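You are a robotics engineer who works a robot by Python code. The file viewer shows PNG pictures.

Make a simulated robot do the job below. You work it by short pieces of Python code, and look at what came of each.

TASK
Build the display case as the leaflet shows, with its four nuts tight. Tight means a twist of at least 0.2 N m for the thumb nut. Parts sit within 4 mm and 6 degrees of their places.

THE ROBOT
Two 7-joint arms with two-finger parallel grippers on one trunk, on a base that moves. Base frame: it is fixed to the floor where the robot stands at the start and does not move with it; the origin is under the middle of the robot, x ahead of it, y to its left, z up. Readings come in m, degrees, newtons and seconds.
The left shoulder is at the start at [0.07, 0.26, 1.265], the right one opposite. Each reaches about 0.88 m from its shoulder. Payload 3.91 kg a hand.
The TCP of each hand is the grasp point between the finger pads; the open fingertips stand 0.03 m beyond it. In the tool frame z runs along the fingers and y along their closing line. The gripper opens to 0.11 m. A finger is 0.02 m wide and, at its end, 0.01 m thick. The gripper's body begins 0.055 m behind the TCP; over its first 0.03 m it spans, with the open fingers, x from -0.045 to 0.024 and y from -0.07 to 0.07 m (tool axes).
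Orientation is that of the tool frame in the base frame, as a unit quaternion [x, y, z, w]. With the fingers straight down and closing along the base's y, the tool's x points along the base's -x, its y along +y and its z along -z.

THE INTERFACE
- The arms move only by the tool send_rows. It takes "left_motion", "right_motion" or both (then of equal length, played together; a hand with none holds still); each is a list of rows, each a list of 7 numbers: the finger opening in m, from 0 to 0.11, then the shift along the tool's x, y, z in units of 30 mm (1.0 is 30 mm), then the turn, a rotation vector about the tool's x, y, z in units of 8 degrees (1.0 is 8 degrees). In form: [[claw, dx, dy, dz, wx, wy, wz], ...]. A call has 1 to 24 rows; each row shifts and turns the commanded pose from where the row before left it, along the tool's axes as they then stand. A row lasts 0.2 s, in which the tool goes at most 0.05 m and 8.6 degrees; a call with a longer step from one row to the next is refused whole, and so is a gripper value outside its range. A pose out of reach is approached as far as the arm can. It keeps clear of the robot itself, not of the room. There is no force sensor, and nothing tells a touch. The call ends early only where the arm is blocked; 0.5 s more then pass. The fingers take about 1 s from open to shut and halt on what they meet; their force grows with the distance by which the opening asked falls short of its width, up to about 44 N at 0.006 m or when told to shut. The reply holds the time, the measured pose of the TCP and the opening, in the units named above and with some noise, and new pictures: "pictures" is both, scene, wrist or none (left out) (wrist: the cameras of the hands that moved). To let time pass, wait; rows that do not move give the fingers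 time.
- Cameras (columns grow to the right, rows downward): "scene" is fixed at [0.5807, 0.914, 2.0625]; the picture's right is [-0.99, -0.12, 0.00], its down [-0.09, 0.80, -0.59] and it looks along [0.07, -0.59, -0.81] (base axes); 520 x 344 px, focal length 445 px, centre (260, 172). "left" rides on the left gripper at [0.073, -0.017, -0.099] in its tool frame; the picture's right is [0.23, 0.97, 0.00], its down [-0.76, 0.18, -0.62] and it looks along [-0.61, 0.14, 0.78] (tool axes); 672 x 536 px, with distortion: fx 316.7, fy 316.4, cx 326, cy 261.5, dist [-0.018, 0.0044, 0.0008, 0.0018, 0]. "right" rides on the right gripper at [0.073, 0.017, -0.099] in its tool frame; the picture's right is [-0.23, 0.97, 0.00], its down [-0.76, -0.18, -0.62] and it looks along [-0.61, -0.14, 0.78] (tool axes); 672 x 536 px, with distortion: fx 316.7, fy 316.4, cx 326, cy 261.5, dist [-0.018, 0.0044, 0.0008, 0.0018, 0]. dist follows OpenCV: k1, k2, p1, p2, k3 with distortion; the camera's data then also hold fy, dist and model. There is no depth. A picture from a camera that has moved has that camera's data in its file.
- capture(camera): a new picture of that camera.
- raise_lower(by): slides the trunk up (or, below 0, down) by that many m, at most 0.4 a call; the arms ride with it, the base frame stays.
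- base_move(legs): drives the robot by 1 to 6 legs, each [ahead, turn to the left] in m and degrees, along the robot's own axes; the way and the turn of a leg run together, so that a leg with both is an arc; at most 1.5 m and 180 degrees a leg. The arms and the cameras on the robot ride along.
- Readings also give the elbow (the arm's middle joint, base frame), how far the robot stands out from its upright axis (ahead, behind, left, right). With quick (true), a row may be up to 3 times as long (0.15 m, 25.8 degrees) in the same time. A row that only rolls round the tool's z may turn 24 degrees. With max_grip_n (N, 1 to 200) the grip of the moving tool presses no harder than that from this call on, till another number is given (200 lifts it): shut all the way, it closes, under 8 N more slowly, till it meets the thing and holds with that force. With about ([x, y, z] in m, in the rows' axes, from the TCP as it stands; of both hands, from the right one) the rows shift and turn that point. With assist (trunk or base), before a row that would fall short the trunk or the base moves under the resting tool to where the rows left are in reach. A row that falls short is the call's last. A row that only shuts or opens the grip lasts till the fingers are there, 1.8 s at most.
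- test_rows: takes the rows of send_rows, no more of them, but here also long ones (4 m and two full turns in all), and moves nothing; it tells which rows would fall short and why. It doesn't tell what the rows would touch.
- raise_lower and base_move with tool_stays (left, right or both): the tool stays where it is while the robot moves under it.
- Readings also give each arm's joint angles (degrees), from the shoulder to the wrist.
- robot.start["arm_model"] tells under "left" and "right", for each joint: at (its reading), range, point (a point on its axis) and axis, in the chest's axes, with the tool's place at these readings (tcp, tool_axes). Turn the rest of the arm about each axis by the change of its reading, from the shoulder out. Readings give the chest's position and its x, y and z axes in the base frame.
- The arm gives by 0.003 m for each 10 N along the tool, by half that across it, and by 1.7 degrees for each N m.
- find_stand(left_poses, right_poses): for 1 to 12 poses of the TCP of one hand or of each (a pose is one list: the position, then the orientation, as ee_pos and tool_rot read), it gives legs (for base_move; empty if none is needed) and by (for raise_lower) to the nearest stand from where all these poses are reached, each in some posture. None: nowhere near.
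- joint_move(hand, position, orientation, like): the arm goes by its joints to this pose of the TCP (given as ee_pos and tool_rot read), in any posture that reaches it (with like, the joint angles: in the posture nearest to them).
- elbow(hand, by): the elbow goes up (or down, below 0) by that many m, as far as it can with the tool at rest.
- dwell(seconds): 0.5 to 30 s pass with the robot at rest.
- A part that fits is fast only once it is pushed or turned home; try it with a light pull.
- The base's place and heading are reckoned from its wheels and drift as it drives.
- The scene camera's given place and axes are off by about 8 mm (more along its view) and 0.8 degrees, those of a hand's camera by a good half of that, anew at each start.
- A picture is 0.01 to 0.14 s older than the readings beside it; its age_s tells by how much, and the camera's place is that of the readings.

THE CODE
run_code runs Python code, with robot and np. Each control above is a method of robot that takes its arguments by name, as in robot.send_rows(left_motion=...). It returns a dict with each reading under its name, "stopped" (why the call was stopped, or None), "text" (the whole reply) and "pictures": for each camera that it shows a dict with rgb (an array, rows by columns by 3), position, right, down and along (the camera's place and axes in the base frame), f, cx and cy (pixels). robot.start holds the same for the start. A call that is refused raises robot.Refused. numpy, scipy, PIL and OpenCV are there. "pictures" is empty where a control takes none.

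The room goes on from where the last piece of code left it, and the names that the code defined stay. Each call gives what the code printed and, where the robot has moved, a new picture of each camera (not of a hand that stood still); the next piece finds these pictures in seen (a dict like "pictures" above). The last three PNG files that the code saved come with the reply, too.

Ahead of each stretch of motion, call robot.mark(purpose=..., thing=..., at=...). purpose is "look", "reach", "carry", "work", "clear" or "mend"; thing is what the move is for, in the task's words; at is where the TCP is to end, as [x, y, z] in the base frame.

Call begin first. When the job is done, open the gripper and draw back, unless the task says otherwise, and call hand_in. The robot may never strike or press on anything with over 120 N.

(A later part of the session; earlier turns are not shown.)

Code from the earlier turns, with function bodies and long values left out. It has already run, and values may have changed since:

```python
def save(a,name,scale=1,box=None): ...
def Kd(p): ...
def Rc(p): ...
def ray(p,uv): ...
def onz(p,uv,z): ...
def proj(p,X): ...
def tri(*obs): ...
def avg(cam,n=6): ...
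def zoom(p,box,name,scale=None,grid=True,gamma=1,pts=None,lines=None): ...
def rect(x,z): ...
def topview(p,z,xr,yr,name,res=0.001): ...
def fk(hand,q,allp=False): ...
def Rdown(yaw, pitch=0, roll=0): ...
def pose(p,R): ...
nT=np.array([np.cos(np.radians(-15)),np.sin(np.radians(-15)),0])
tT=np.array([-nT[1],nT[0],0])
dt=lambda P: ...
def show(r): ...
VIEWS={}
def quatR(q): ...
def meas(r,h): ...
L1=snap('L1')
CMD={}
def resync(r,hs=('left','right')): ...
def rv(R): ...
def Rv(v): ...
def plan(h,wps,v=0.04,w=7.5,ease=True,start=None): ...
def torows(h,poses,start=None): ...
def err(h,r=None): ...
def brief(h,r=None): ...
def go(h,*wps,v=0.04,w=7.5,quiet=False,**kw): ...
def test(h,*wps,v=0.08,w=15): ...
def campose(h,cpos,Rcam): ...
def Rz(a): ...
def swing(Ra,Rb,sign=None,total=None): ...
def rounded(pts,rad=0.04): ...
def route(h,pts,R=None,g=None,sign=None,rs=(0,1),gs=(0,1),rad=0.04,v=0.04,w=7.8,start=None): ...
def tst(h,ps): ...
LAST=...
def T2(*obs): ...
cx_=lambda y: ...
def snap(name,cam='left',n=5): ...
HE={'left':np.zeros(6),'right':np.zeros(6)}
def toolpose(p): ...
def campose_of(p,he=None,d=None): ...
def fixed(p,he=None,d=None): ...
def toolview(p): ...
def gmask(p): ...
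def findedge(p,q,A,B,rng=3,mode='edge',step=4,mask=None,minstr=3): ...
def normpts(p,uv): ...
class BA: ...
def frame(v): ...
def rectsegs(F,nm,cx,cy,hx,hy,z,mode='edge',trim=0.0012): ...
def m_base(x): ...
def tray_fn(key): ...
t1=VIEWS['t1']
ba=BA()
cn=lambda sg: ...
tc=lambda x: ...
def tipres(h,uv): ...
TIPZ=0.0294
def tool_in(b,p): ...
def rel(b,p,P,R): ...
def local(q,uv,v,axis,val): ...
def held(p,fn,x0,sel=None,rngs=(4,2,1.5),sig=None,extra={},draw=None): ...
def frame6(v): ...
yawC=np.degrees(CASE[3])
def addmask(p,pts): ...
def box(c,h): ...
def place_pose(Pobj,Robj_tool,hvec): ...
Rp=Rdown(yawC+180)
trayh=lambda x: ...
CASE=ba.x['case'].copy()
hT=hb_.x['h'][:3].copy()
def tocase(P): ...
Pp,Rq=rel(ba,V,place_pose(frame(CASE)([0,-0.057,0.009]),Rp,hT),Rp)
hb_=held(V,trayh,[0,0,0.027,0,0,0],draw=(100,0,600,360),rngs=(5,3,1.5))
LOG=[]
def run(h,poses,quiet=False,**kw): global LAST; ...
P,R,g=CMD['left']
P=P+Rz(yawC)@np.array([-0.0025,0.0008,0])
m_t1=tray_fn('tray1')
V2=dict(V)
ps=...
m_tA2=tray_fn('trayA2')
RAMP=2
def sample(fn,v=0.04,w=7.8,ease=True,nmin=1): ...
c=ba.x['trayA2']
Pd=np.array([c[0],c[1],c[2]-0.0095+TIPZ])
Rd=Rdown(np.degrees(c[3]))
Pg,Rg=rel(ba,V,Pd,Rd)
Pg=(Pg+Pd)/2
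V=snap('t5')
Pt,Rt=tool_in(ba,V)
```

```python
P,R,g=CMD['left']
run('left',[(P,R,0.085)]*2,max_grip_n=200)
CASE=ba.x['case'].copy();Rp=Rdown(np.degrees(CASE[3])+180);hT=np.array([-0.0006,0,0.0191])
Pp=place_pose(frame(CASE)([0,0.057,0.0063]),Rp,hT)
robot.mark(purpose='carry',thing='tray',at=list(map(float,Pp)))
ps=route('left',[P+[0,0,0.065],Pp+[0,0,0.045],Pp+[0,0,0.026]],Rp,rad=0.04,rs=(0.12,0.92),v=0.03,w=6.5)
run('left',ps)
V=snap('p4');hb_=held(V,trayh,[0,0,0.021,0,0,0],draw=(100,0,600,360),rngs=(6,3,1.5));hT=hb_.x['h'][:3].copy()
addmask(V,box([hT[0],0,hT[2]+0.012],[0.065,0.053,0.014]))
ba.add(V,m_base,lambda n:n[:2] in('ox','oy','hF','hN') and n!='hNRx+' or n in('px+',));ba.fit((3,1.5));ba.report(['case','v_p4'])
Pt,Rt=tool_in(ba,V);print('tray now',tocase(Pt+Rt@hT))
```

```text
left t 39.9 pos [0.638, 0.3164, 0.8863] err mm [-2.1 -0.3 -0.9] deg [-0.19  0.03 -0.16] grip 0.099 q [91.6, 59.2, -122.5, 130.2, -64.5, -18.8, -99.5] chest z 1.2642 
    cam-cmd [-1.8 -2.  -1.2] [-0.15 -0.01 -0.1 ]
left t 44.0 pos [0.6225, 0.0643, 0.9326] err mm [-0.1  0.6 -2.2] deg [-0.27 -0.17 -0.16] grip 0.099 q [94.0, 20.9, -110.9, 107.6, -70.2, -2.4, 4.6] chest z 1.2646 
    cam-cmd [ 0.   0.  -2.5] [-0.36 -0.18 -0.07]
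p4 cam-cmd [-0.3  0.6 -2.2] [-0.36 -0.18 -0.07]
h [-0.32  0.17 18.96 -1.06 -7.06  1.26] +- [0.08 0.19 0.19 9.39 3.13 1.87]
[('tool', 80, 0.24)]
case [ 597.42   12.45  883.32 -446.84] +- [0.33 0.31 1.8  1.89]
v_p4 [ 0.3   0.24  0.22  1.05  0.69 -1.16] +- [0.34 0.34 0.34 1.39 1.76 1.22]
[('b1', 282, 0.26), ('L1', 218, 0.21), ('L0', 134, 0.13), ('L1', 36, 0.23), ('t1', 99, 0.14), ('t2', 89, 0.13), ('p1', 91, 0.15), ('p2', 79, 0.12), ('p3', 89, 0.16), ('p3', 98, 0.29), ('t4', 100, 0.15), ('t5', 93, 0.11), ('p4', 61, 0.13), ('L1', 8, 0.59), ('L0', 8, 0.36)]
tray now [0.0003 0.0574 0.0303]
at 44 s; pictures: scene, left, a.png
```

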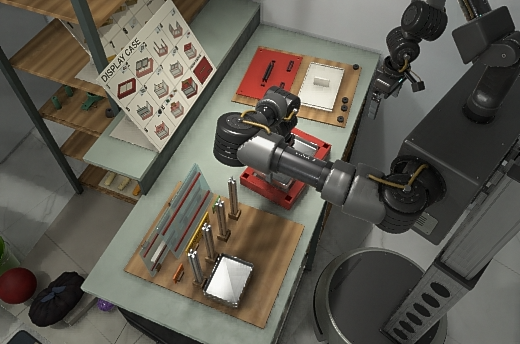

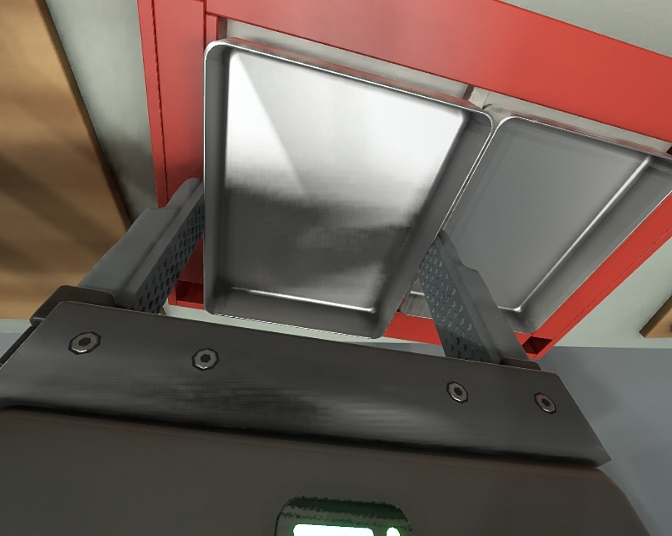

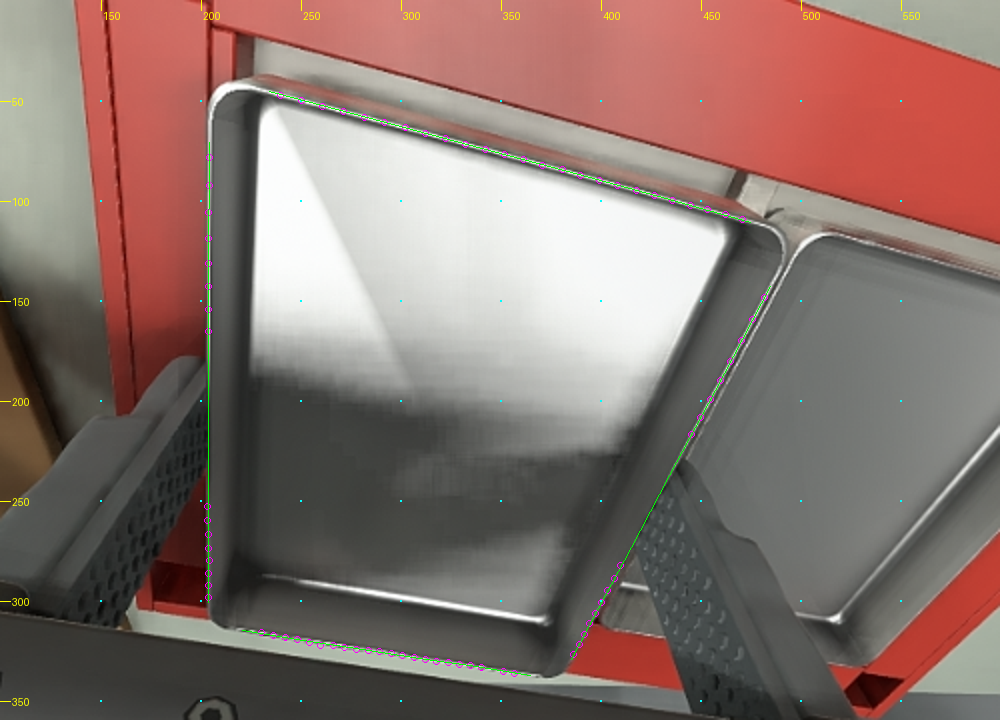

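```python
CASE=ba.x['case'].copy()
Pp,Rq=rel(ba,V,place_pose(frame(CASE)([0,0.057,0.0102]),Rp,hT),Rp)
run('left',route('left',[Pp],Rq,v=0.012))
V=snap('p5');addmask(V,box([hT[0],0,hT[2]+0.012],[0.065,0.053,0.014]))
selb=lambda n:n[:2] in('ox','oy','hF','hN') and n!='hNRx+' or n in('px+',)
ba.add(V,m_base,selb);ba.fit((3,1.5))
Pt,Rt=tool_in(ba,V);now=tocase(Pt+Rt@hT);print('tray now',now)
if abs(now[0])<0.0025 and abs(now[1]-0.057)<0.0025 and now[2]<0.0125:
    P,R,g=CMD['left']
    robot.mark(purpose='clear',thing='tray',at=list(map(float,P+[0,0,0.05])))
    run('left',[(P,R,0.104)]*2)
    V=snap('p6')
```

```text
left t 45.0 pos [0.6228, 0.0611, 0.9144] err mm [ 0.6 -2.2 -0.2] deg [-0.07 -0.19 -0.3 ] grip 0.099 q [92.1, 20.1, -111.7, 105.3, -69.5, -3.5, 3.3] chest z 1.2646 
    cam-cmd [ 1.7 -2.   0.9] [-0.19 -0.31 -0.32]
p5 cam-cmd [ 1.1 -2.   1.4] [-0.19 -0.31 -0.32]
tray now [0.0017 0.0557 0.0126]
at 45 s; pictures: scene, left
```

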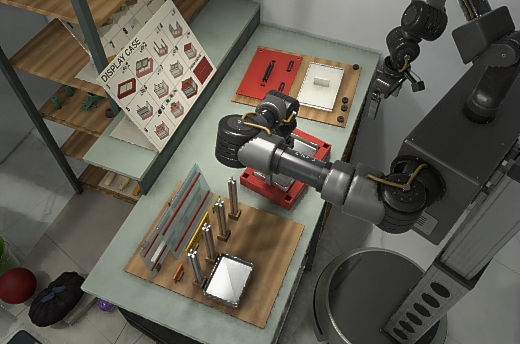

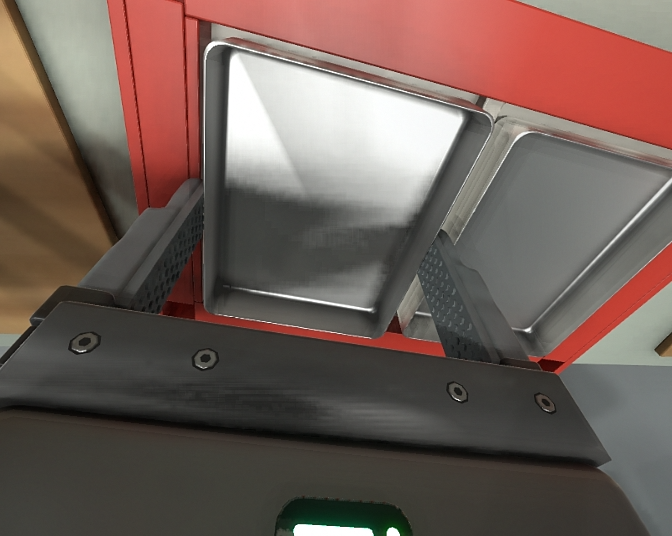

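```python
qs={n:ba.posed(VIEWS[n]) for n in('L1','t1','t2','t4','t5','b1','L0')}
zoom(VIEWS['t1'],(0,0,220,320),'a.png',4,gamma=0.8)
zoom(L1,(485,265,625,315),'b.png',10,gamma=1)
zoom(VIEWS['t5'],(0,150,140,310),'c.png',6,gamma=0.8)
```

```text
at 45 s; pictures: a.png, b.png, c.png
```

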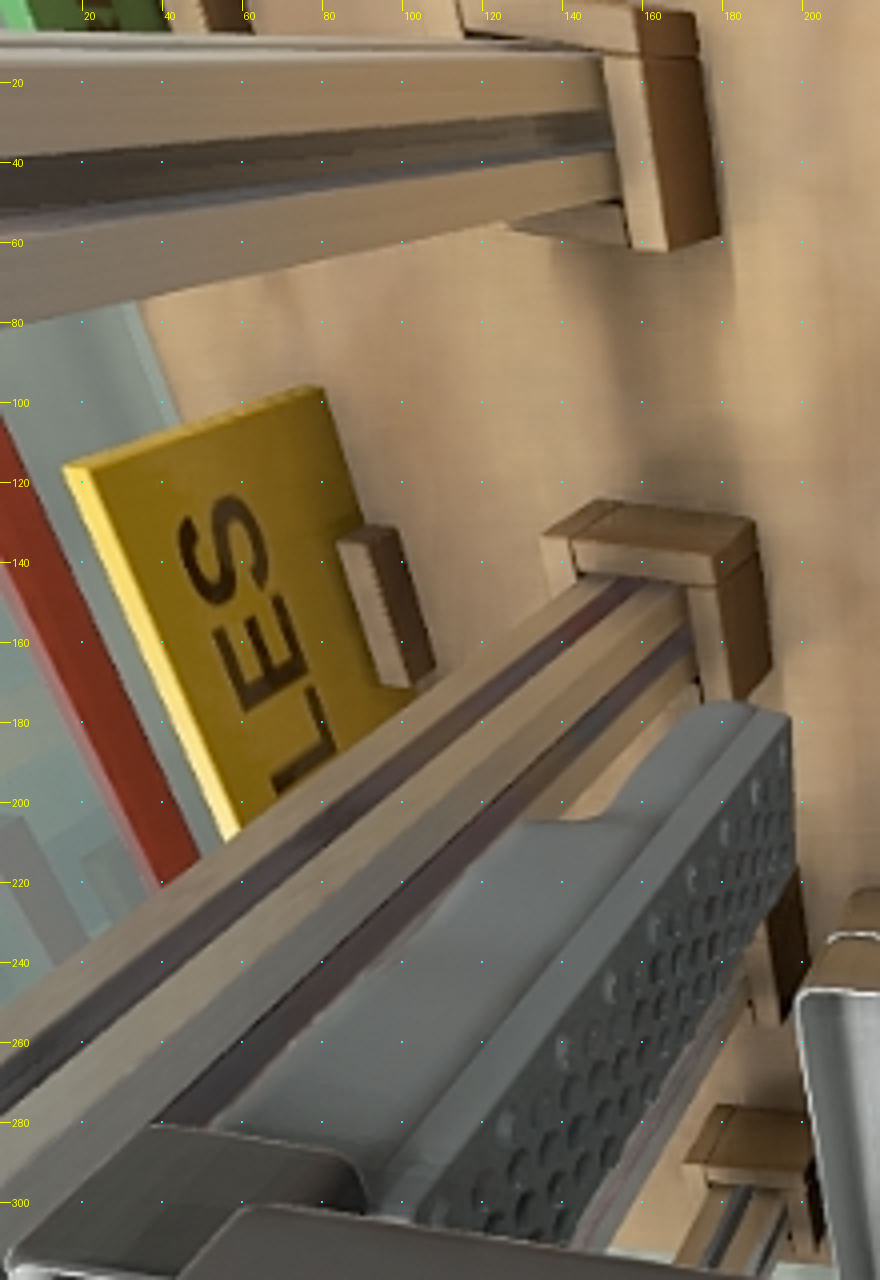

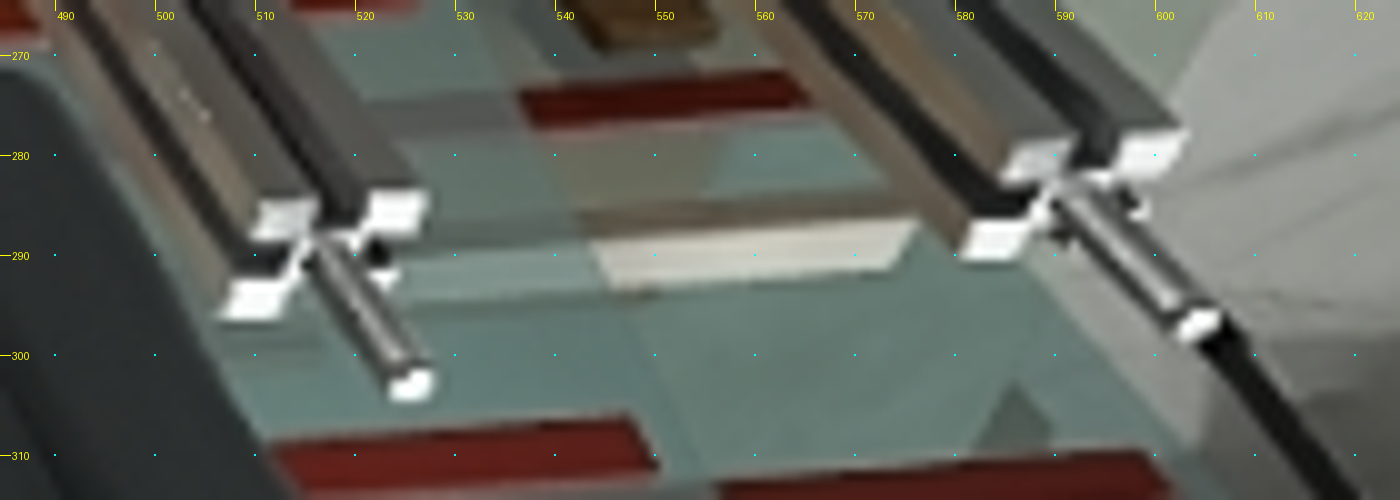

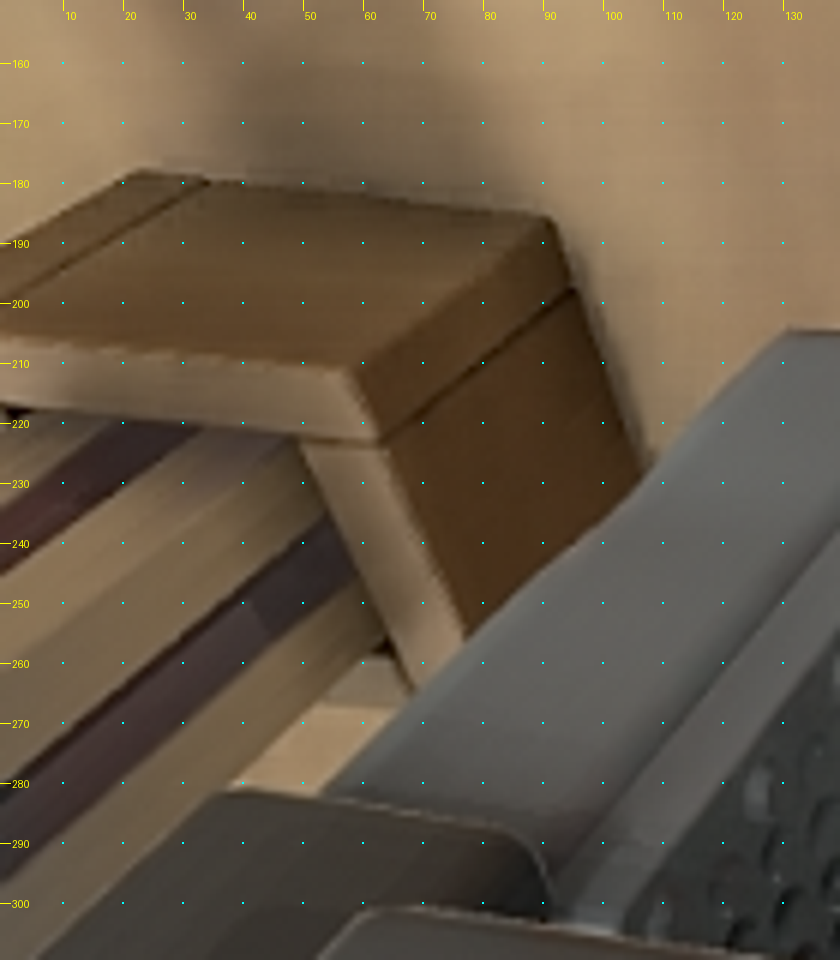

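```python
P,R,g=CMD['left'];P=P+Rz(yawC)@np.array([-0.0015,0.0012,-0.0015])
run('left',[(P,R,g)])
robot.mark(purpose='clear',thing='tray',at=list(map(float,P+[0,0,0.05])))
run('left',[(P,R,0.104)]*2)
V=snap('p6');addmask(V,box([hT[0],0,hT[2]+0.012],[0.065,0.053,0.014]));ba.add(V,m_base,selb)
ba.par('tray2',list(frame(CASE)([0,0.057,0.0063]))+[CASE[3]],[.01,.01,.01,.1]);m_t2=tray_fn('tray2')
V2=dict(V);V2['mask']=gmask(V);ba.add(V2,m_t2);ba.fit((4,2,1.5));print('tray2',tocase(ba.x['tray2'][:3]),np.degrees(ba.x['tray2'][3]-CASE[3]))
qs={n:ba.posed(VIEWS[n]) for n in('L1','t1','t2','t4','t5','b1','L0')}
h2=T2((qs['t1'],(178.5,138.3)),(qs['t5'],(57,211.3)),(qs['L1'],(457.5,205.3)))
h2b=T2((qs['t1'],(188.3,129.5)),(qs['t5'],(91,185.7)),(qs['L1'],(450.7,198.3)))
h2c=T2((qs['t1'],(135,133.3)),(qs['L1'],(456,220.3)))
h1=T2((qs['t1'],(166.3,62)),(qs['L1'],(422.3,208.5)))
```

```text
left t 45.7 pos [0.6217, 0.0627, 0.9144] err mm [ 0.4 -2.3  1.3] deg [ 0.1  -0.47 -0.55] grip 0.099 q [92.7, 19.8, -112.9, 105.9, -68.6, -3.5, 3.7] chest z 1.2654 
    cam-cmd [ 0.9 -2.   1.7] [ 0.12 -0.42 -0.5 ]
left t 46.4 pos [0.6222, 0.0634, 0.915] err mm [ 0.9 -1.6  1.9] deg [ 0.24 -0.38  0.17] grip 0.1038 q [92.7, 19.7, -112.9, 105.8, -68.8, -3.3, 4.3] chest z 1.2645 
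    cam-cmd [ 0.3 -0.8 -0. ] [ 0.32 -0.47  0.23]
p6 cam-cmd [-0.5 -1.1  0.5] [ 0.32 -0.47  0.23]
tray2 [0.0003 0.0561 0.0063] 0.03301223475391312
[0.7426 0.2886 0.8707] [-0.4  1.3  1.7  2.  -1.3  0. ]
[0.7433 0.288  0.846 ] [-0.1 -0.3  0.2  0.2  0.1 -0. ]
[0.7871 0.2876 0.8463] [ 1.7  3.3 -1.6  0.5]
[0.7323 0.2405 0.8657] [-0.2 -0.3  0.1 -0.1]
at 46 s; pictures: scene, left
```

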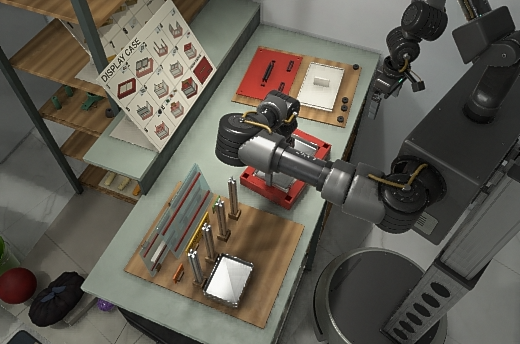

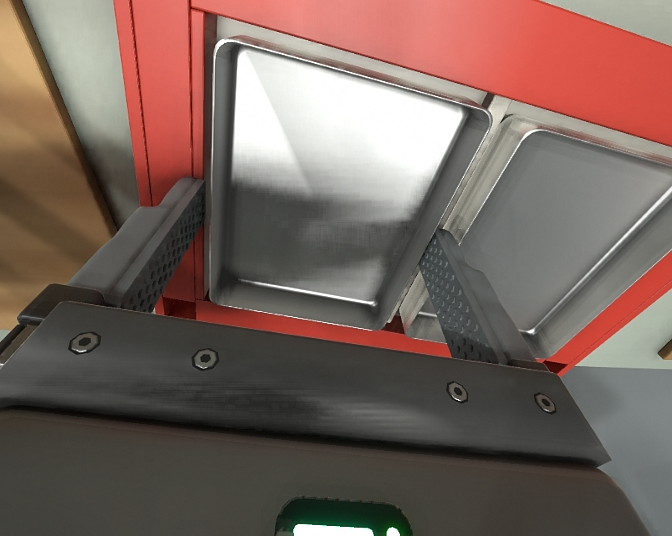

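```python
def on_vertical(q,uv,xy):
    v=ray(q,uv)[0];o=q['position'];s=((np.array(xy[:2])-o[:2])@v[:2])/(v[:2]@v[:2]);X=o+s*v;return X
p2c=h2b+0.014*(nT+tT);p1c=h1+0.014*(nT-tT);print(p1c,p2c)
print('post2 top',on_vertical(qs['L1'],(516.9,289.8),p2c),'stud',on_vertical(qs['L1'],(525.5,302.8),p2c))
zt=on_vertical(qs['L1'],(516.9,289.8),p2c)[2]
cc=onz(qs['L1'],[(510.3,284.7),(527.5,283.3),(506.3,296.3),(585,278.7),(603,277.5),(580.3,290.3)],zt);print(dt(cc))
print(dt(onz(qs['L1'],[(591.7,283.9),(665,277)],zt)))
```

```text
[0.7422 0.2234 0.8657] [0.7604 0.2979 0.846 ]
post2 top [0.7604 0.298  1.0422] stud [0.7605 0.2978 1.0621]
[[0.6485 0.4754 1.0422]
 [0.6486 0.4938 1.0422]
 [0.6664 0.4753 1.0422]
 [0.6489 0.5544 1.0422]
 [0.6493 0.5732 1.0422]
 [0.6664 0.5558 1.0422]]
[[0.6577 0.5647 1.0422]
 [0.6564 0.6404 1.0422]]
at 46 s; pictures: none, as the robot has not moved
```

```python
HE['left']=ba.x['he_left'].copy()
P,R,g=CMD['left'];yawT=-15.0
tgt=np.array([p1c[0],p1c[1],1.108])
robot.mark(purpose='reach',thing='post',at=[float(p1c[0]),float(p1c[1]),1.03])
ps=route('left',[P+[0,0,0.07],[0.68,0.14,1.125],tgt+[0,0,0.02],tgt],Rdown(180+yawT),0.045,rad=0.04,rs=(0.2,0.9),gs=(0.15,0.7))
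tst('left',ps);run('left',ps)
V=snap('q1');zoom(V,(100,0,560,330),'a.png',3)
```

```text
11 every row is in reach
left t 49.1 pos [0.7433, 0.2238, 1.1093] err mm [1.1 0.4 1.3] deg [-0.23  0.03 -0.17] grip 0.0453 q [127.5, 44.9, -126.1, 111.8, -72.9, 20.8, -8.6] chest z 1.2645 
    cam-cmd [ 1.2 -1.5  1.3] [-0.17 -0.04 -0.13]
q1 cam-cmd [ 1.1 -1.4  1.4] [-0.17 -0.04 -0.13]
at 49 s; pictures: scene, left, a.png
```

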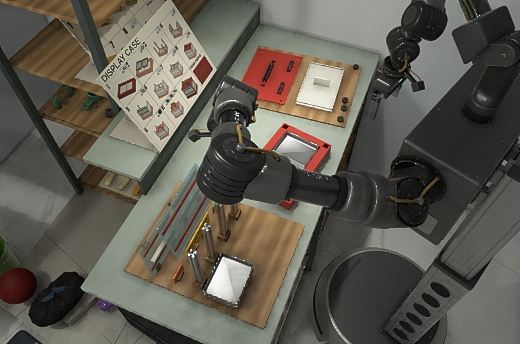

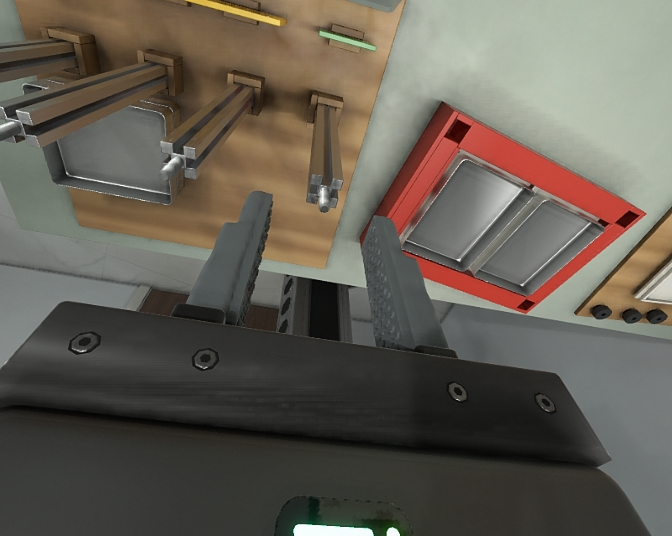

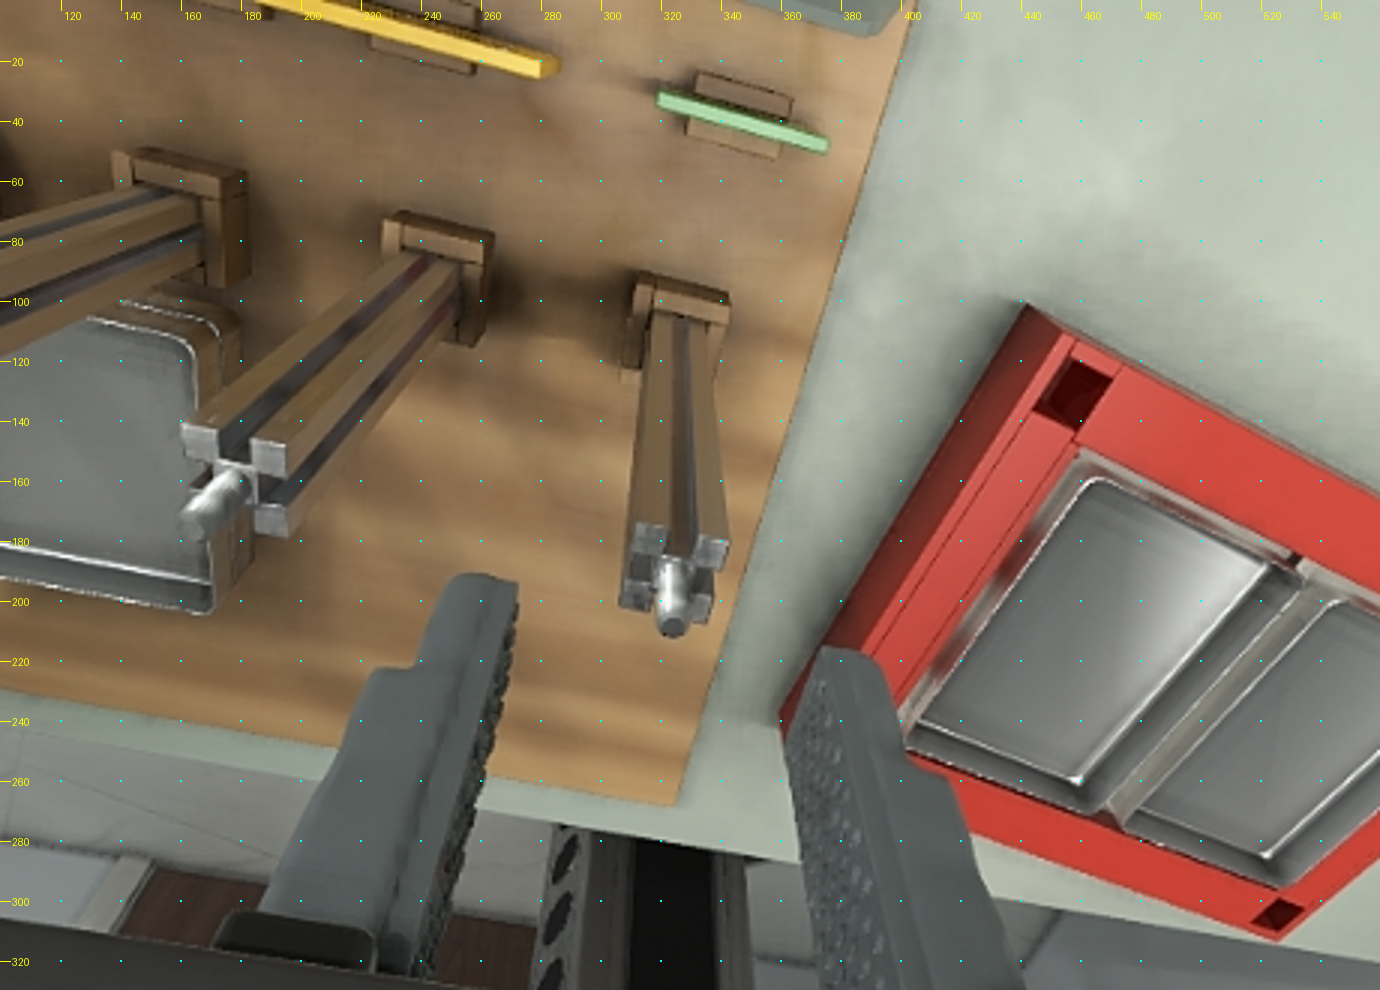

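```python
ba.add(V,m_base,lambda n:n[0] in 'oh' and n[:3]!='hNL');ba.fit((2,1.5));ba.report(['he_left','case','cdim','v_q1'])
HE['left']=ba.x['he_left'].copy();CASE=ba.x['case'].copy();CD=ba.x['cdim'].copy()
for n in VIEWS:
    if 'v_'+n in ba.x: VIEWS[n]['d']=ba.x['v_'+n].copy()
def postframe(v):
    """v: top centre xyz, tilt x, tilt y, yaw"""
    R=Rv([v[3],v[4],0])@Rv([0,0,v[5]]);o=np.array(v[:3]);return (lambda X:np.array(X,float)@R.T+o),R
def postsegs(F,w,gw,z0,z1,L=None):
    S=[]
    for k in range(4):
        Q=Rz(90*k);G=lambda X:F(Q@np.array(X))
        S.append(('c%d'%k,G([w,w,-z0]),G([w,w,-z1]),'edge'))
        for s_ in(1,-1):
            S.append(('g%d%+d'%(k,s_),G([w,s_*gw,-z0]),G([w,s_*gw,-z1]),'edge'))
            S.append(('t%d%+d'%(k,s_),G([w,s_*(gw+.0007),0]),G([w,s_*(w-.0007),0]),'edge'))
            if L: S.append(('b%d%+d'%(k,s_),G([w,s_*(gw+.0007),-L]),G([w,s_*(w-.0007),-L]),'edge'))
    return S
def postsel(C,v,top=True,bottom=False,groove=True,w=0.009):
    F,R=postframe(v);c=R.T@(C-np.array(v[:3]));vis=[];good=[]
    for k in range(4):
        d=Rz(-90*k)@c;vis.append(d[0]>w);good.append(d[0]-w>0.35*np.hypot(d[0],d[1]))
    names=[]
    for k in range(4):
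        a,b=vis[k],vis[(k+1)%4]
        if a!=b: names.append('c%d'%k)
        if good[k] and groove: names+=['g%d+1'%k,'g%d-1'%k]
        if top and (good[k] or not vis[k]): names+=['t%d+1'%k,'t%d-1'%k]
        if bottom and good[k]: names+=['b%d+1'%k,'b%d-1'%k]
    return names
def post_fn(key,z0=0.003,z1=0.16):
    return lambda x:postsegs(postframe(x[key])[0],x['pdim'][0],x['pdim'][1],z0,z1)
def newBA(views,sp=0.0003,sr=0.06):
    b=BA()
    for p in views:
        b.par('v_'+p['name'],p.get('d',np.zeros(6)),[sp if 'd' in p else 0.0007]*3+[np.radians(sr if 'd' in p else 0.12)]*3)
    return b
q1=V
b=newBA([q1,L1,t1]);b.par('pdim',[0.009,0.0027],0.001)
for i in range(3):
    c=np.array([0.7604,0.298,1.0422])+(i-1)*0.0785*tT
    b.par('post%d'%i,list(c)+[0,0,np.radians(-15)],[.005]*3+[.01,.01,.05])
cor=lambda key,sg:(lambda x:postframe(x[key])[0]([[a*x['pdim'][0],c*x['pdim'][0],0] for a,c in sg]))
b.addpt(q1,cor('post0',[(1,1),(1,-1),(-1,1),(-1,-1)]),[(311.3,173.5),(342.7,179.7),(305.7,201.3),(335.7,207.3)])
b.addpt(q1,cor('post1',[(1,1),(1,-1),(-1,-1)]),[(159.7,140.3),(195,147.5),(195.7,178)])
b.addpt(L1,cor('post1',[(-1,-1),(-1,1),(1,-1)]),[(510.3,284.7),(527.5,283.3),(506.3,296.3)])
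b.addpt(L1,cor('post2',[(-1,-1),(-1,1),(1,-1)]),[(585,278.7),(603,277.5),(580.3,290.3)])
b.extra.append(lambda x:[(x['post0'][2]-x['post1'][2])/1e-4,(x['post2'][2]-x['post1'][2])/1e-4])
b.solve();b.report()
PF=[post_fn('post%d'%i) for i in range(3)]
for i in range(3):
    b.add(q1,PF[i],postsel(b.posed(q1)['position'],b.x['post%d'%i]))
    if i: b.add(L1,PF[i],postsel(b.posed(L1)['position'],b.x['post%d'%i],top=False))
    if i<2: b.add(t1,PF[i],postsel(b.posed(t1)['position'],b.x['post%d'%i],top=False))
b.fit((2.5,1.5,1));b.report();b.draw(q1,(0,30,380,230),'a.png');b.draw(t1,(0,0,220,320),'b.png')
```

```text
he_left [ 2.83  2.2   1.82 -0.66  2.9  -1.46] +- [0.26 0.26 1.71 0.97 1.07 1.68]
case [ 597.39   12.31  883.21 -447.26] +- [0.31 0.28 1.74 1.65]
cdim [ 94.71 139.67  79.87 124.87   9.4   67.32 111.05  14.55] +- [0.16 0.22 0.13 0.19 0.03 0.12 0.2  0.34]
v_q1 [-0.23  0.04 -0.01 -0.37  0.74 -0.85] +- [0.48 0.44 0.59 1.39 1.48 1.03]
[('b1', 282, 0.27), ('L1', 218, 0.22), ('L0', 134, 0.13), ('L1', 36, 0.24), ('t1', 99, 0.14), ('t2', 89, 0.13), ('p1', 91, 0.15), ('p2', 78, 0.11), ('p3', 89, 0.16), ('p3', 98, 0.28), ('t4', 100, 0.15), ('t5', 93, 0.1), ('p4', 61, 0.12), ('p5', 35, 0.08), ('p6', 47, 0.17), ('p6', 78, 0.16), ('q1', 117, 0.21), ('L1', 8, 0.59), ('L0', 8, 0.39)]
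v_q1 [-0.24  0.13  0.06 -0.24  0.77 -0.86] +- [0.3  0.27 0.29 1.03 1.05 1.05]
v_L1 [-0.5   0.18  0.22 -0.46  1.82  0.16] +- [0.3  0.27 0.29 0.98 1.02 0.98]
v_t1 [-0.35 -0.68  0.05 -0.79  0.46  0.28] +- [0.3  0.3  0.3  1.05 1.05 1.05]
pdim [8.8 2.7] +- [0.07 1.  ]
post0 [ 740.27  220.98 1041.35   -1.08   -1.11 -247.71] +- [ 0.38  0.31  0.57  9.79  9.7  11.7 ]
post1 [ 761.3   297.82 1041.35    2.7    -2.1  -259.11] +- [ 0.33  0.37  0.56  9.5   9.63 12.47]
post2 [ 782.33  375.01 1041.35    2.78   -0.92 -232.42] +- [ 0.74  0.6   0.57  9.72  9.83 27.69]
[('q1', 8, 0.18), ('q1', 6, 0.25), ('L1', 6, 0.3), ('L1', 6, 0.36)]
v_q1 [-0.2   0.44  0.04  0.3   0.51 -0.94] +- [0.3  0.22 0.27 0.9  1.03 1.02]
v_L1 [-0.48  0.27  0.25 -0.53  1.65  0.33] +- [0.29 0.26 0.27 0.87 0.89 0.9 ]
v_t1 [-0.41 -1.08  0.05 -0.59  0.62 -0.14] +- [0.28 0.22 0.3  0.93 1.03 1.  ]
pdim [8.82 2.62] +- [0.03 0.04]
post0 [ 740.29  221.34 1041.49    0.21    3.41 -263.1 ] +- [0.27 0.22 0.45 1.3  5.67 5.33]
post1 [ 761.24  298.19 1041.49   -0.71    0.3  -260.98] +- [0.26 0.26 0.44 1.39 1.49 6.94]
post2 [ 781.99  375.05 1041.49    3.89    0.67 -258.02] +- [0.3  0.38 0.44 2.17 1.42 8.36]
[('q1', 83, 0.28), ('t1', 58, 0.15), ('q1', 130, 0.22), ('L1', 39, 0.16), ('t1', 60, 0.17), ('q1', 158, 0.16), ('L1', 140, 0.2), ('q1', 8, 0.34), ('q1', 6, 0.39), ('L1', 6, 0.32), ('L1', 6, 0.46)]
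at 49 s; pictures: a.png, b.png
```

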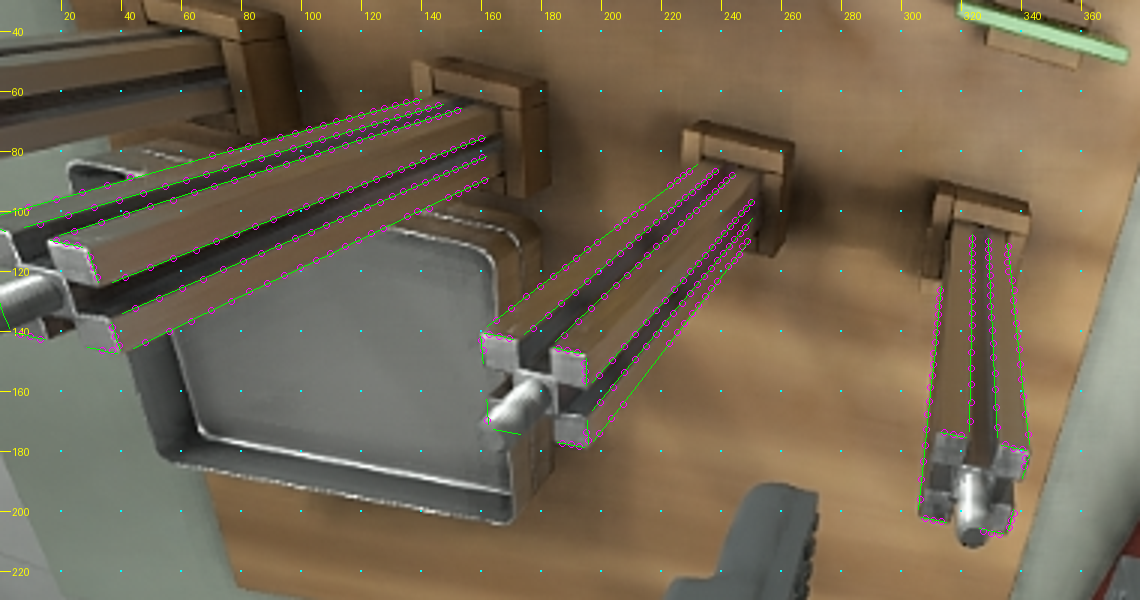

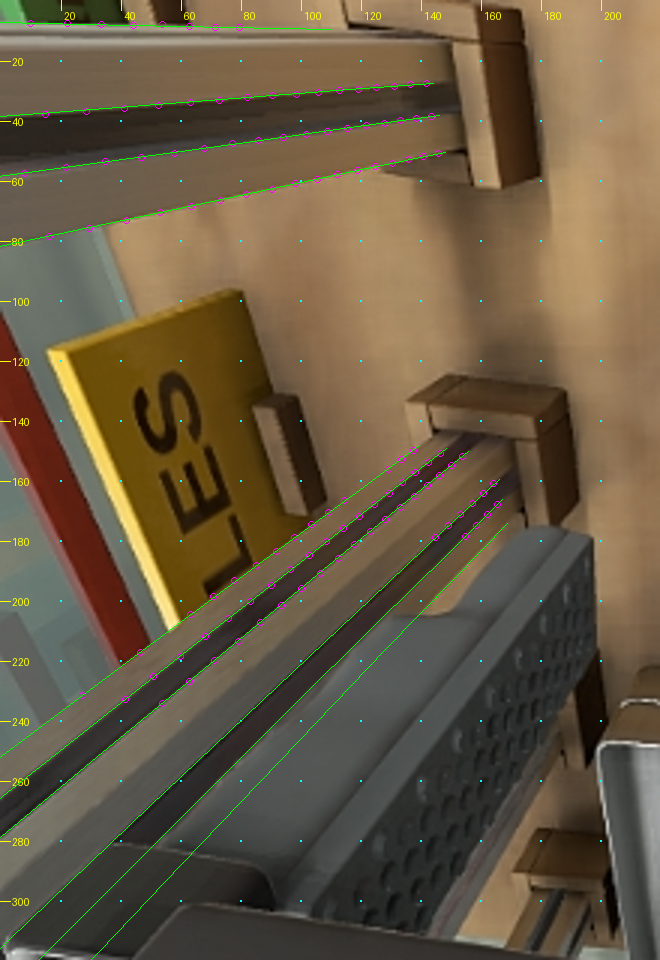

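```python
PD=b.x['pdim'].copy();POSTS=[b.x['post%d'%i].copy() for i in range(3)];POSTS.append(POSTS[2]+np.r_[0.08*tT,0,0,0])
for v_ in POSTS: v_[3:5]=0;v_[5]=np.radians(-15)
q1['d']=b.x['v_q1'].copy()
Rg=Rdown(165);Pd=POSTS[0][:3]-[0,0,0.015]
Pg,Rq=rel(b,q1,Pd,Rg);Pg=(Pg+Pd)/2
run('left',route('left',[Pg],Rq,0.034,v=0.03,gs=(0.5,1)))
V=snap('q2')
FLIP=np.diag([1.,-1,-1])
def heldpost_fn(z0=0.048,z1=0.165,L=None):
    def f(x):
        F=frame6(x['h']);G=lambda X:F(np.array(X)@FLIP.T)
        return postsegs(G,PD[0],PD[1],z0,z1,L)
    return f
zoom(V,(230,80,430,330),'a.png',4)
```

```text
left t 50.9 pos [0.7393, 0.2222, 1.0252] err mm [-0.5  0.8 -0.6] deg [-0.14  0.1   0.12] grip 0.0342 q [117.5, 45.0, -128.3, 112.8, -66.2, 10.7, -6.3] chest z 1.264 
    cam-cmd [-0.2  0.3 -0.3] [-0.07 -0.14  0.13]
q2 cam-cmd [-0.5  0.6 -0.1] [-0.07 -0.14  0.13]
at 51 s; pictures: scene, left, a.png
```

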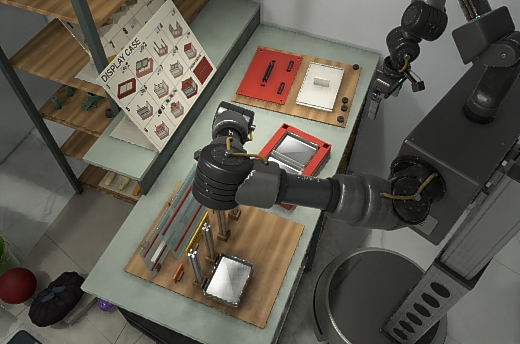

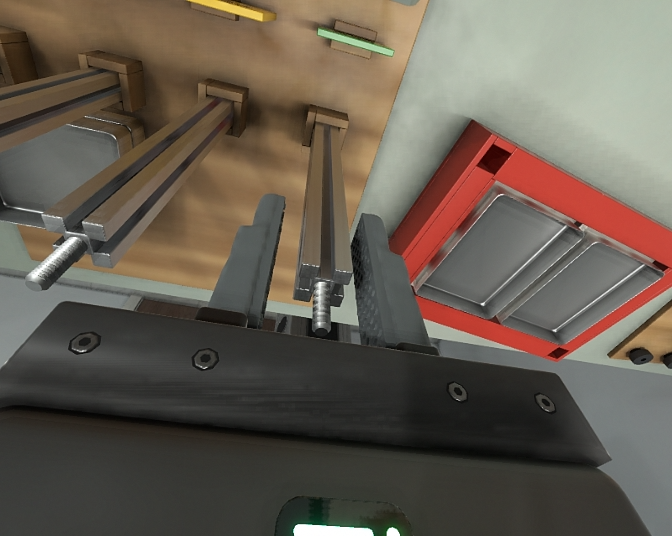

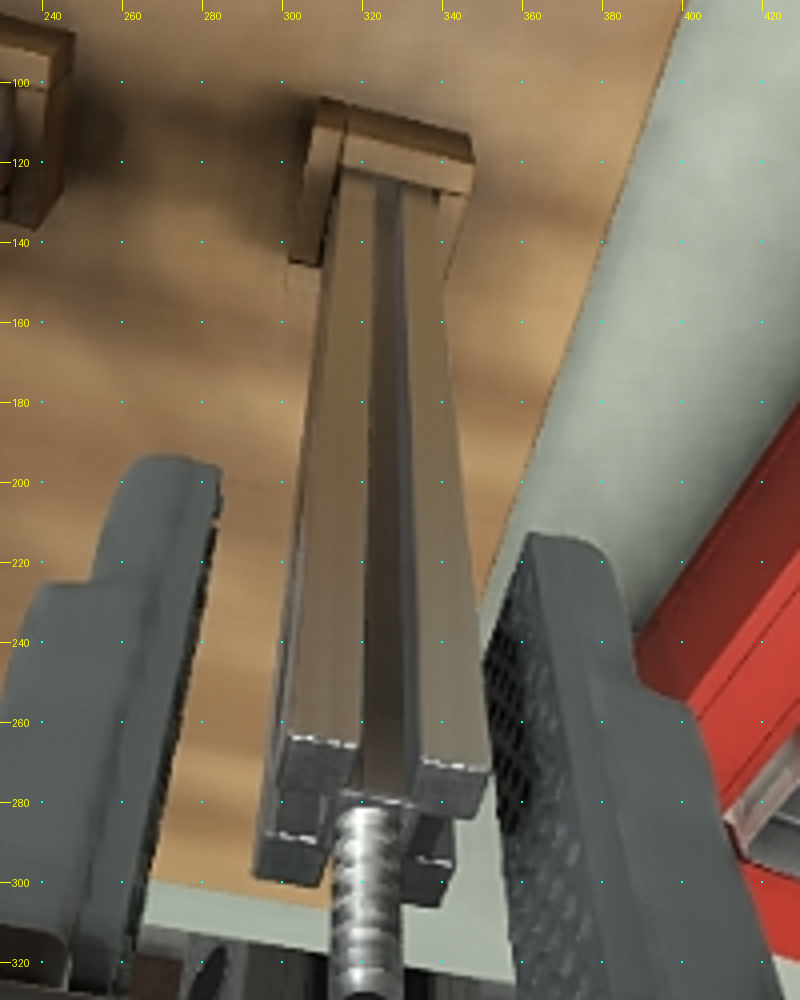

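```python
q2=V
b.par('case',CASE,[.0003,.0003,.0003,.0015]);b.par('cdim',CD,1e-5)
b.add(q2,m_base,lambda n:n[0] in 'oh' and n[:3]!='hNL');b.add(q1,m_base,lambda n:n[0] in 'oh' and n[:3]!='hNL')
for i in range(3): b.add(q2,PF[i],postsel(b.posed(q2)['position'],b.x['post%d'%i],top=i<2))
b.fit((3,1.5,1));b.report()
Pt,Rt=tool_in(b,q2);F,Rp_=postframe(b.x['post0']);off=Rt.T@(F([0,0,0])-Pt);print('top in tool',off,'bottom',Rt.T@(F([0,0,-0.196])-Pt))
P,R,g=CMD['left']
if abs(off[1])<0.0015 and abs(off[0])<0.003:
    run('left',[(P,R,0.0)]*2)
    V=snap('q3')
    Ph=frame(CASE)([0.08,-0.125,0])
    robot.mark(purpose='carry',thing='post',at=[float(Ph[0]),float(Ph[1]),1.03])
    run('left',route('left',[P+[0,0,0.058]],v=0.025))
    V=snap('q4');zoom(V,(280,90,380,290),'a.png',5)
```

```text
v_q1 [-0.2   0.28  0.04 -0.15  0.44 -0.83] +- [0.22 0.19 0.23 0.64 0.74 0.73]
v_L1 [-0.5   0.23  0.2  -0.83  1.75  0.22] +- [0.28 0.25 0.27 0.86 0.87 0.88]
v_t1 [-0.44 -1.22  0.05 -0.74  0.58 -0.24] +- [0.27 0.19 0.3  0.89 1.03 0.99]
pdim [8.81 2.64] +- [0.02 0.03]
post0 [ 740.16  221.1  1041.32    0.48   -1.91 -266.85] +- [0.22 0.18 0.36 1.04 4.42 4.36]
post1 [ 761.2   298.07 1041.32   -1.26    0.02 -266.15] +- [0.21 0.22 0.35 1.22 1.1  5.16]
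post2 [ 781.96  374.93 1041.33    3.33    0.5  -261.95] +- [0.25 0.33 0.35 2.09 1.1  6.73]
case [ 597.49   12.56  883.13 -447.12] +- [0.23 0.21 0.26 0.84]
cdim [ 94.71 139.67  79.87 124.87   9.4   67.32 111.05  14.55] +- [0.01 0.01 0.01 0.01 0.01 0.01 0.01 0.01]
v_q2 [-0.22  0.53  0.71 -0.23  1.58 -0.34] +- [0.23 0.19 0.25 0.92 0.92 0.82]
[('q1', 82, 0.27), ('t1', 58, 0.21), ('q1', 131, 0.22), ('L1', 39, 0.17), ('t1', 61, 0.15), ('q1', 157, 0.15), ('L1', 140, 0.21), ('q2', 87, 0.13), ('q1', 114, 0.13), ('q2', 102, 0.28), ('q2', 155, 0.25), ('q2', 78, 0.16), ('q1', 8, 0.4), ('q1', 6, 0.4), ('L1', 6, 0.33), ('L1', 6, 0.48)]
top in tool [ 0.0013  0.0011 -0.0152] bottom [0.0015 0.0012 0.1808]
left t 51.7 pos [0.7391, 0.223, 1.0245] err mm [-0.7  1.6 -1.3] deg [-0.06 -0.14  0.  ] grip 0.0177 q [117.5, 45.0, -128.3, 113.0, -66.2, 10.6, -6.1] chest z 1.264 
    cam-cmd [-0.6 -0.   0.1] [-0.13 -0.13  0.16]
q3 cam-cmd [-0.9  0.4  0.3] [-0.13 -0.13  0.16]
left t 53.0 pos [0.7387, 0.2223, 1.0847] err mm [-1.1  0.9  0.9] deg [-0.17 -0.13  0.12] grip 0.0177 q [125.0, 44.8, -127.0, 113.2, -70.6, 17.8, -6.4] chest z 1.264 
    cam-cmd [-1.8  0.3  1.3] [-0.11 -0.15  0.11]
q4 cam-cmd [-2.1  0.6  1.5] [-0.11 -0.15  0.11]
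at 53 s; pictures: scene, left, a.png
```

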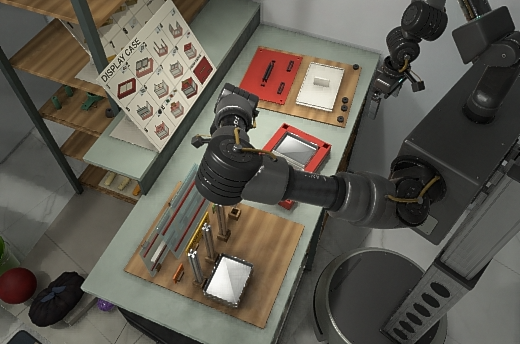

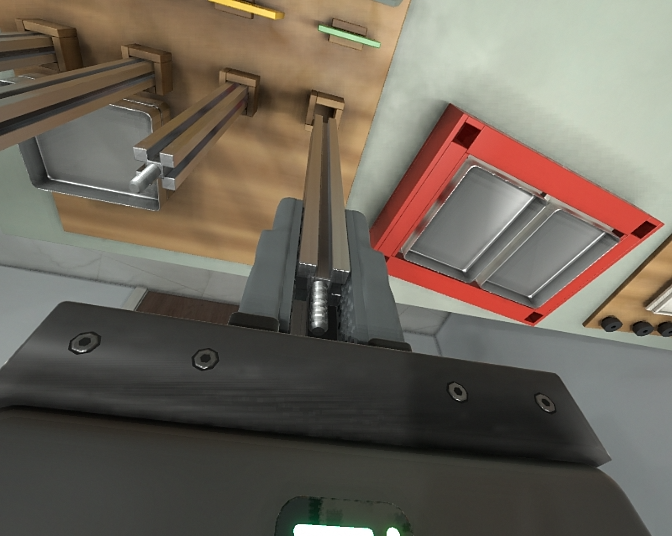

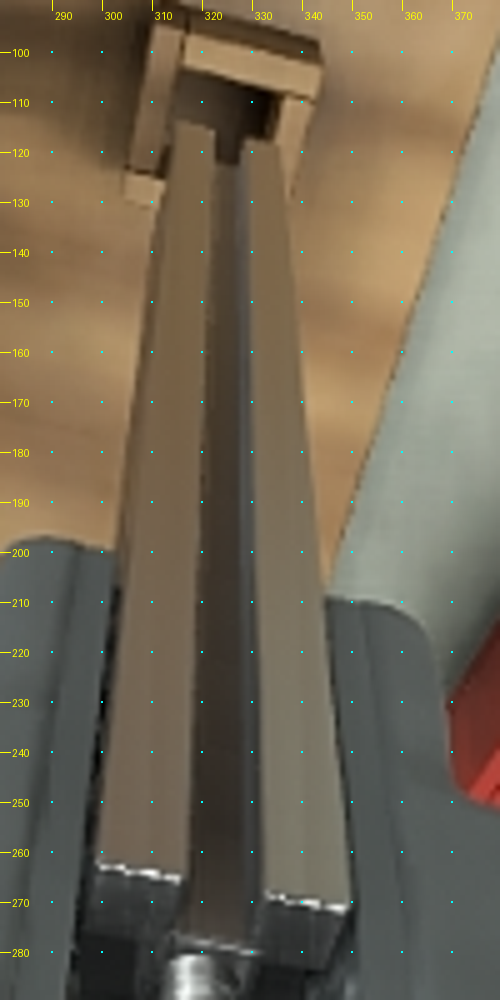

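```python
LP=0.196
def fit_heldpost(V,x0=None,draw=None,Lsig=1e-5,tiltsig=0.02):
    def f(x):
        F=frame6(x['h']);G=lambda X:F(np.array(X)@FLIP.T)
        return postsegs(G,PD[0],PD[1],0.004,x['L'][0]-0.01,x['L'][0])
    q=toolview(V);q['cam']='scene';q['name']='tool';q['mask']=np.zeros(V['rgb'].shape[:2],np.uint8)
    b=BA();b.par('h',[0.001,0,-0.015,0,0,0] if x0 is None else x0,[.003,.003,.003,tiltsig,tiltsig,0.01]);b.par('L',[LP],Lsig)
    b.view(q,1e-6,1e-4);b.add(q,f,['c3','g0+1','g0-1','t0+1','t0-1','b0+1','b0-1'])
    b.fit((3,1.5,1));h=b.x['h'];bot=frame6(h)([0,0,b.x['L'][0]])
    print('held post',(h*1000).round(2),'L',b.x['L'],'foot',(bot*1000).round(2),[round(float(np.sqrt(np.mean(d**2))),2) for d in b.res(b.x,True)])
    if draw: b.draw(q,draw,'a.png')
    return h,bot,b
h,bot,bb=fit_heldpost(V,draw=(280,90,380,290))
fit_heldpost(V,Lsig=0.005,tiltsig=0.002)
```

```text
held post [  0.94   0.27 -15.17  -0.55   2.     1.91] L [0.196] foot [  1.34   0.38 180.83] [0.19]
held post [  1.05   0.28 -15.32  -0.56   0.19   2.07] L [0.1972] foot [  1.08   0.39 181.85] [0.19]
at 53 s; pictures: a.png
```

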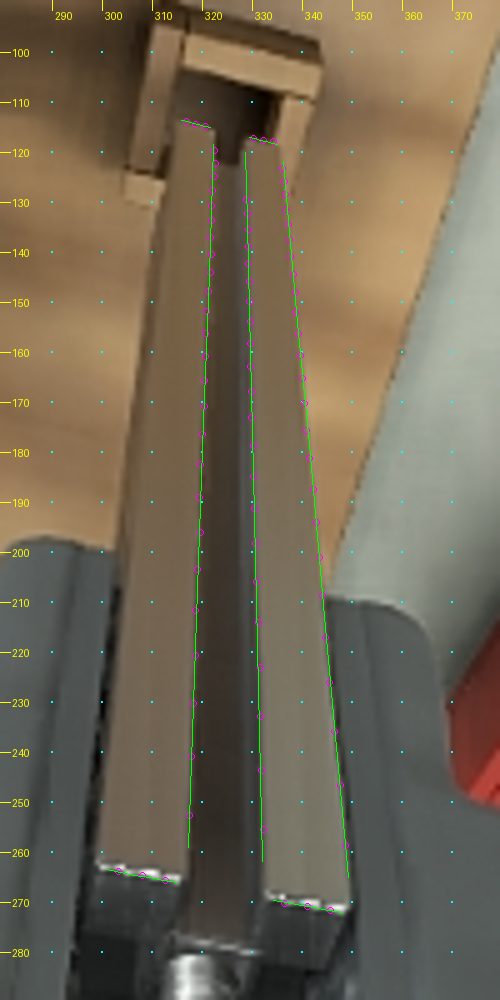

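```python
LP=0.1965
h,bot,bb=fit_heldpost(V)
Rp=Rdown(np.degrees(CASE[3])+180)
def case_view(V,sel=None,casesig=(0.0003,0.0003,0.0003,0.0015),rngs=(3,1.5,1),keep=True):
    b=newBA([V]);b.par('case',CASE,casesig);b.par('cdim',CD,1e-6)
    b.add(V,m_base,sel or (lambda n:n[0] in 'oh' or n in('px+',)));b.fit(rngs)
    if keep: V['d']=b.x['v_'+V['name']].copy()
    Pt,Rt=tool_in(b,V);c=b.x['case'];Rk=Rz(np.degrees(c[3]))
    print('case fit',[round(float(np.sqrt(np.mean(d**2))),2) for d in b.res(b.x,True)],len(b.obs[0][2]),'view d',(b.x['v_'+V['name']]*1000).round(1),'case d',((c-CASE)*1000).round(1))
    return Rk.T@(Pt-c[:3]),Rk.T@Rt,b
def post_state(V,hole,draw=None,inhole=False,hb=None):
    h,bot,_=hb or fit_heldpost(V)
    V.pop('mask',None);addmask(V,box([h[0],0,0.085],[0.011,0.011,0.099]))
    Pc,Rk,b=case_view(V)
    foot=Pc+Rk@bot;Rpost=Rk@Rv(h[3:])@Rdown(180).T
    e=foot-np.array([hole[0]*CD[2],hole[1]*CD[3],0]);a=np.degrees(rv(Rpost))
    print('foot-hole mm',(e*1000).round(2),'post tilt/yaw deg',a.round(2))
    if draw: b.draw(V,draw,'a.png')
    return e,a,bot,(h,bot,None)
HOLE=(1,-1)
Ph=place_pose(frame(CASE)([CD[2],-CD[3],0.006]),Rp,bot)
P=CMD['left'][0]
ps=route('left',[[0.70,0.10,1.098],Ph+[0,0,0.028],Ph],Rp,rad=0.025,v=0.035,rs=(0,0.8))
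run('left',ps)
V=snap('i1');e,a,bot,hb=post_state(V,HOLE,draw=(100,60,420,300))
```

```text
held post [  0.97   0.27 -15.21  -0.72   1.31   1.85] L [0.1965] foot [  1.23   0.41 181.29] [0.19]
left t 56.4 pos [0.6143, -0.1357, 1.0685] err mm [-0.2 -1.8 -2. ] deg [-0.03 -0.11 -0.14] grip 0.0177 q [111.3, -11.1, -121.2, 64.2, -66.4, 33.7, -4.5] chest z 1.2632 
    cam-cmd [-0.3 -4.5 -3.8] [-0.08 -0.11 -0.16]
i1 cam-cmd [-0.5 -4.5 -3.6] [-0.08 -0.11 -0.16]
held post [  1.67   0.03 -16.    -2.08  -3.13   1.03] L [0.1965] foot [  1.06   0.43 180.5 ] [0.21]
case fit [0.26] 99 view d [ 0.6  0.1  0.1  1.1 -0.7 -0.1] case d [-0.1 -0.  -0.  -0.4]
foot-hole mm [ 2.09 -2.28  4.08] post tilt/yaw deg [-0.07  0.03 -0.2 ]
at 56 s; pictures: scene, left, a.png
```

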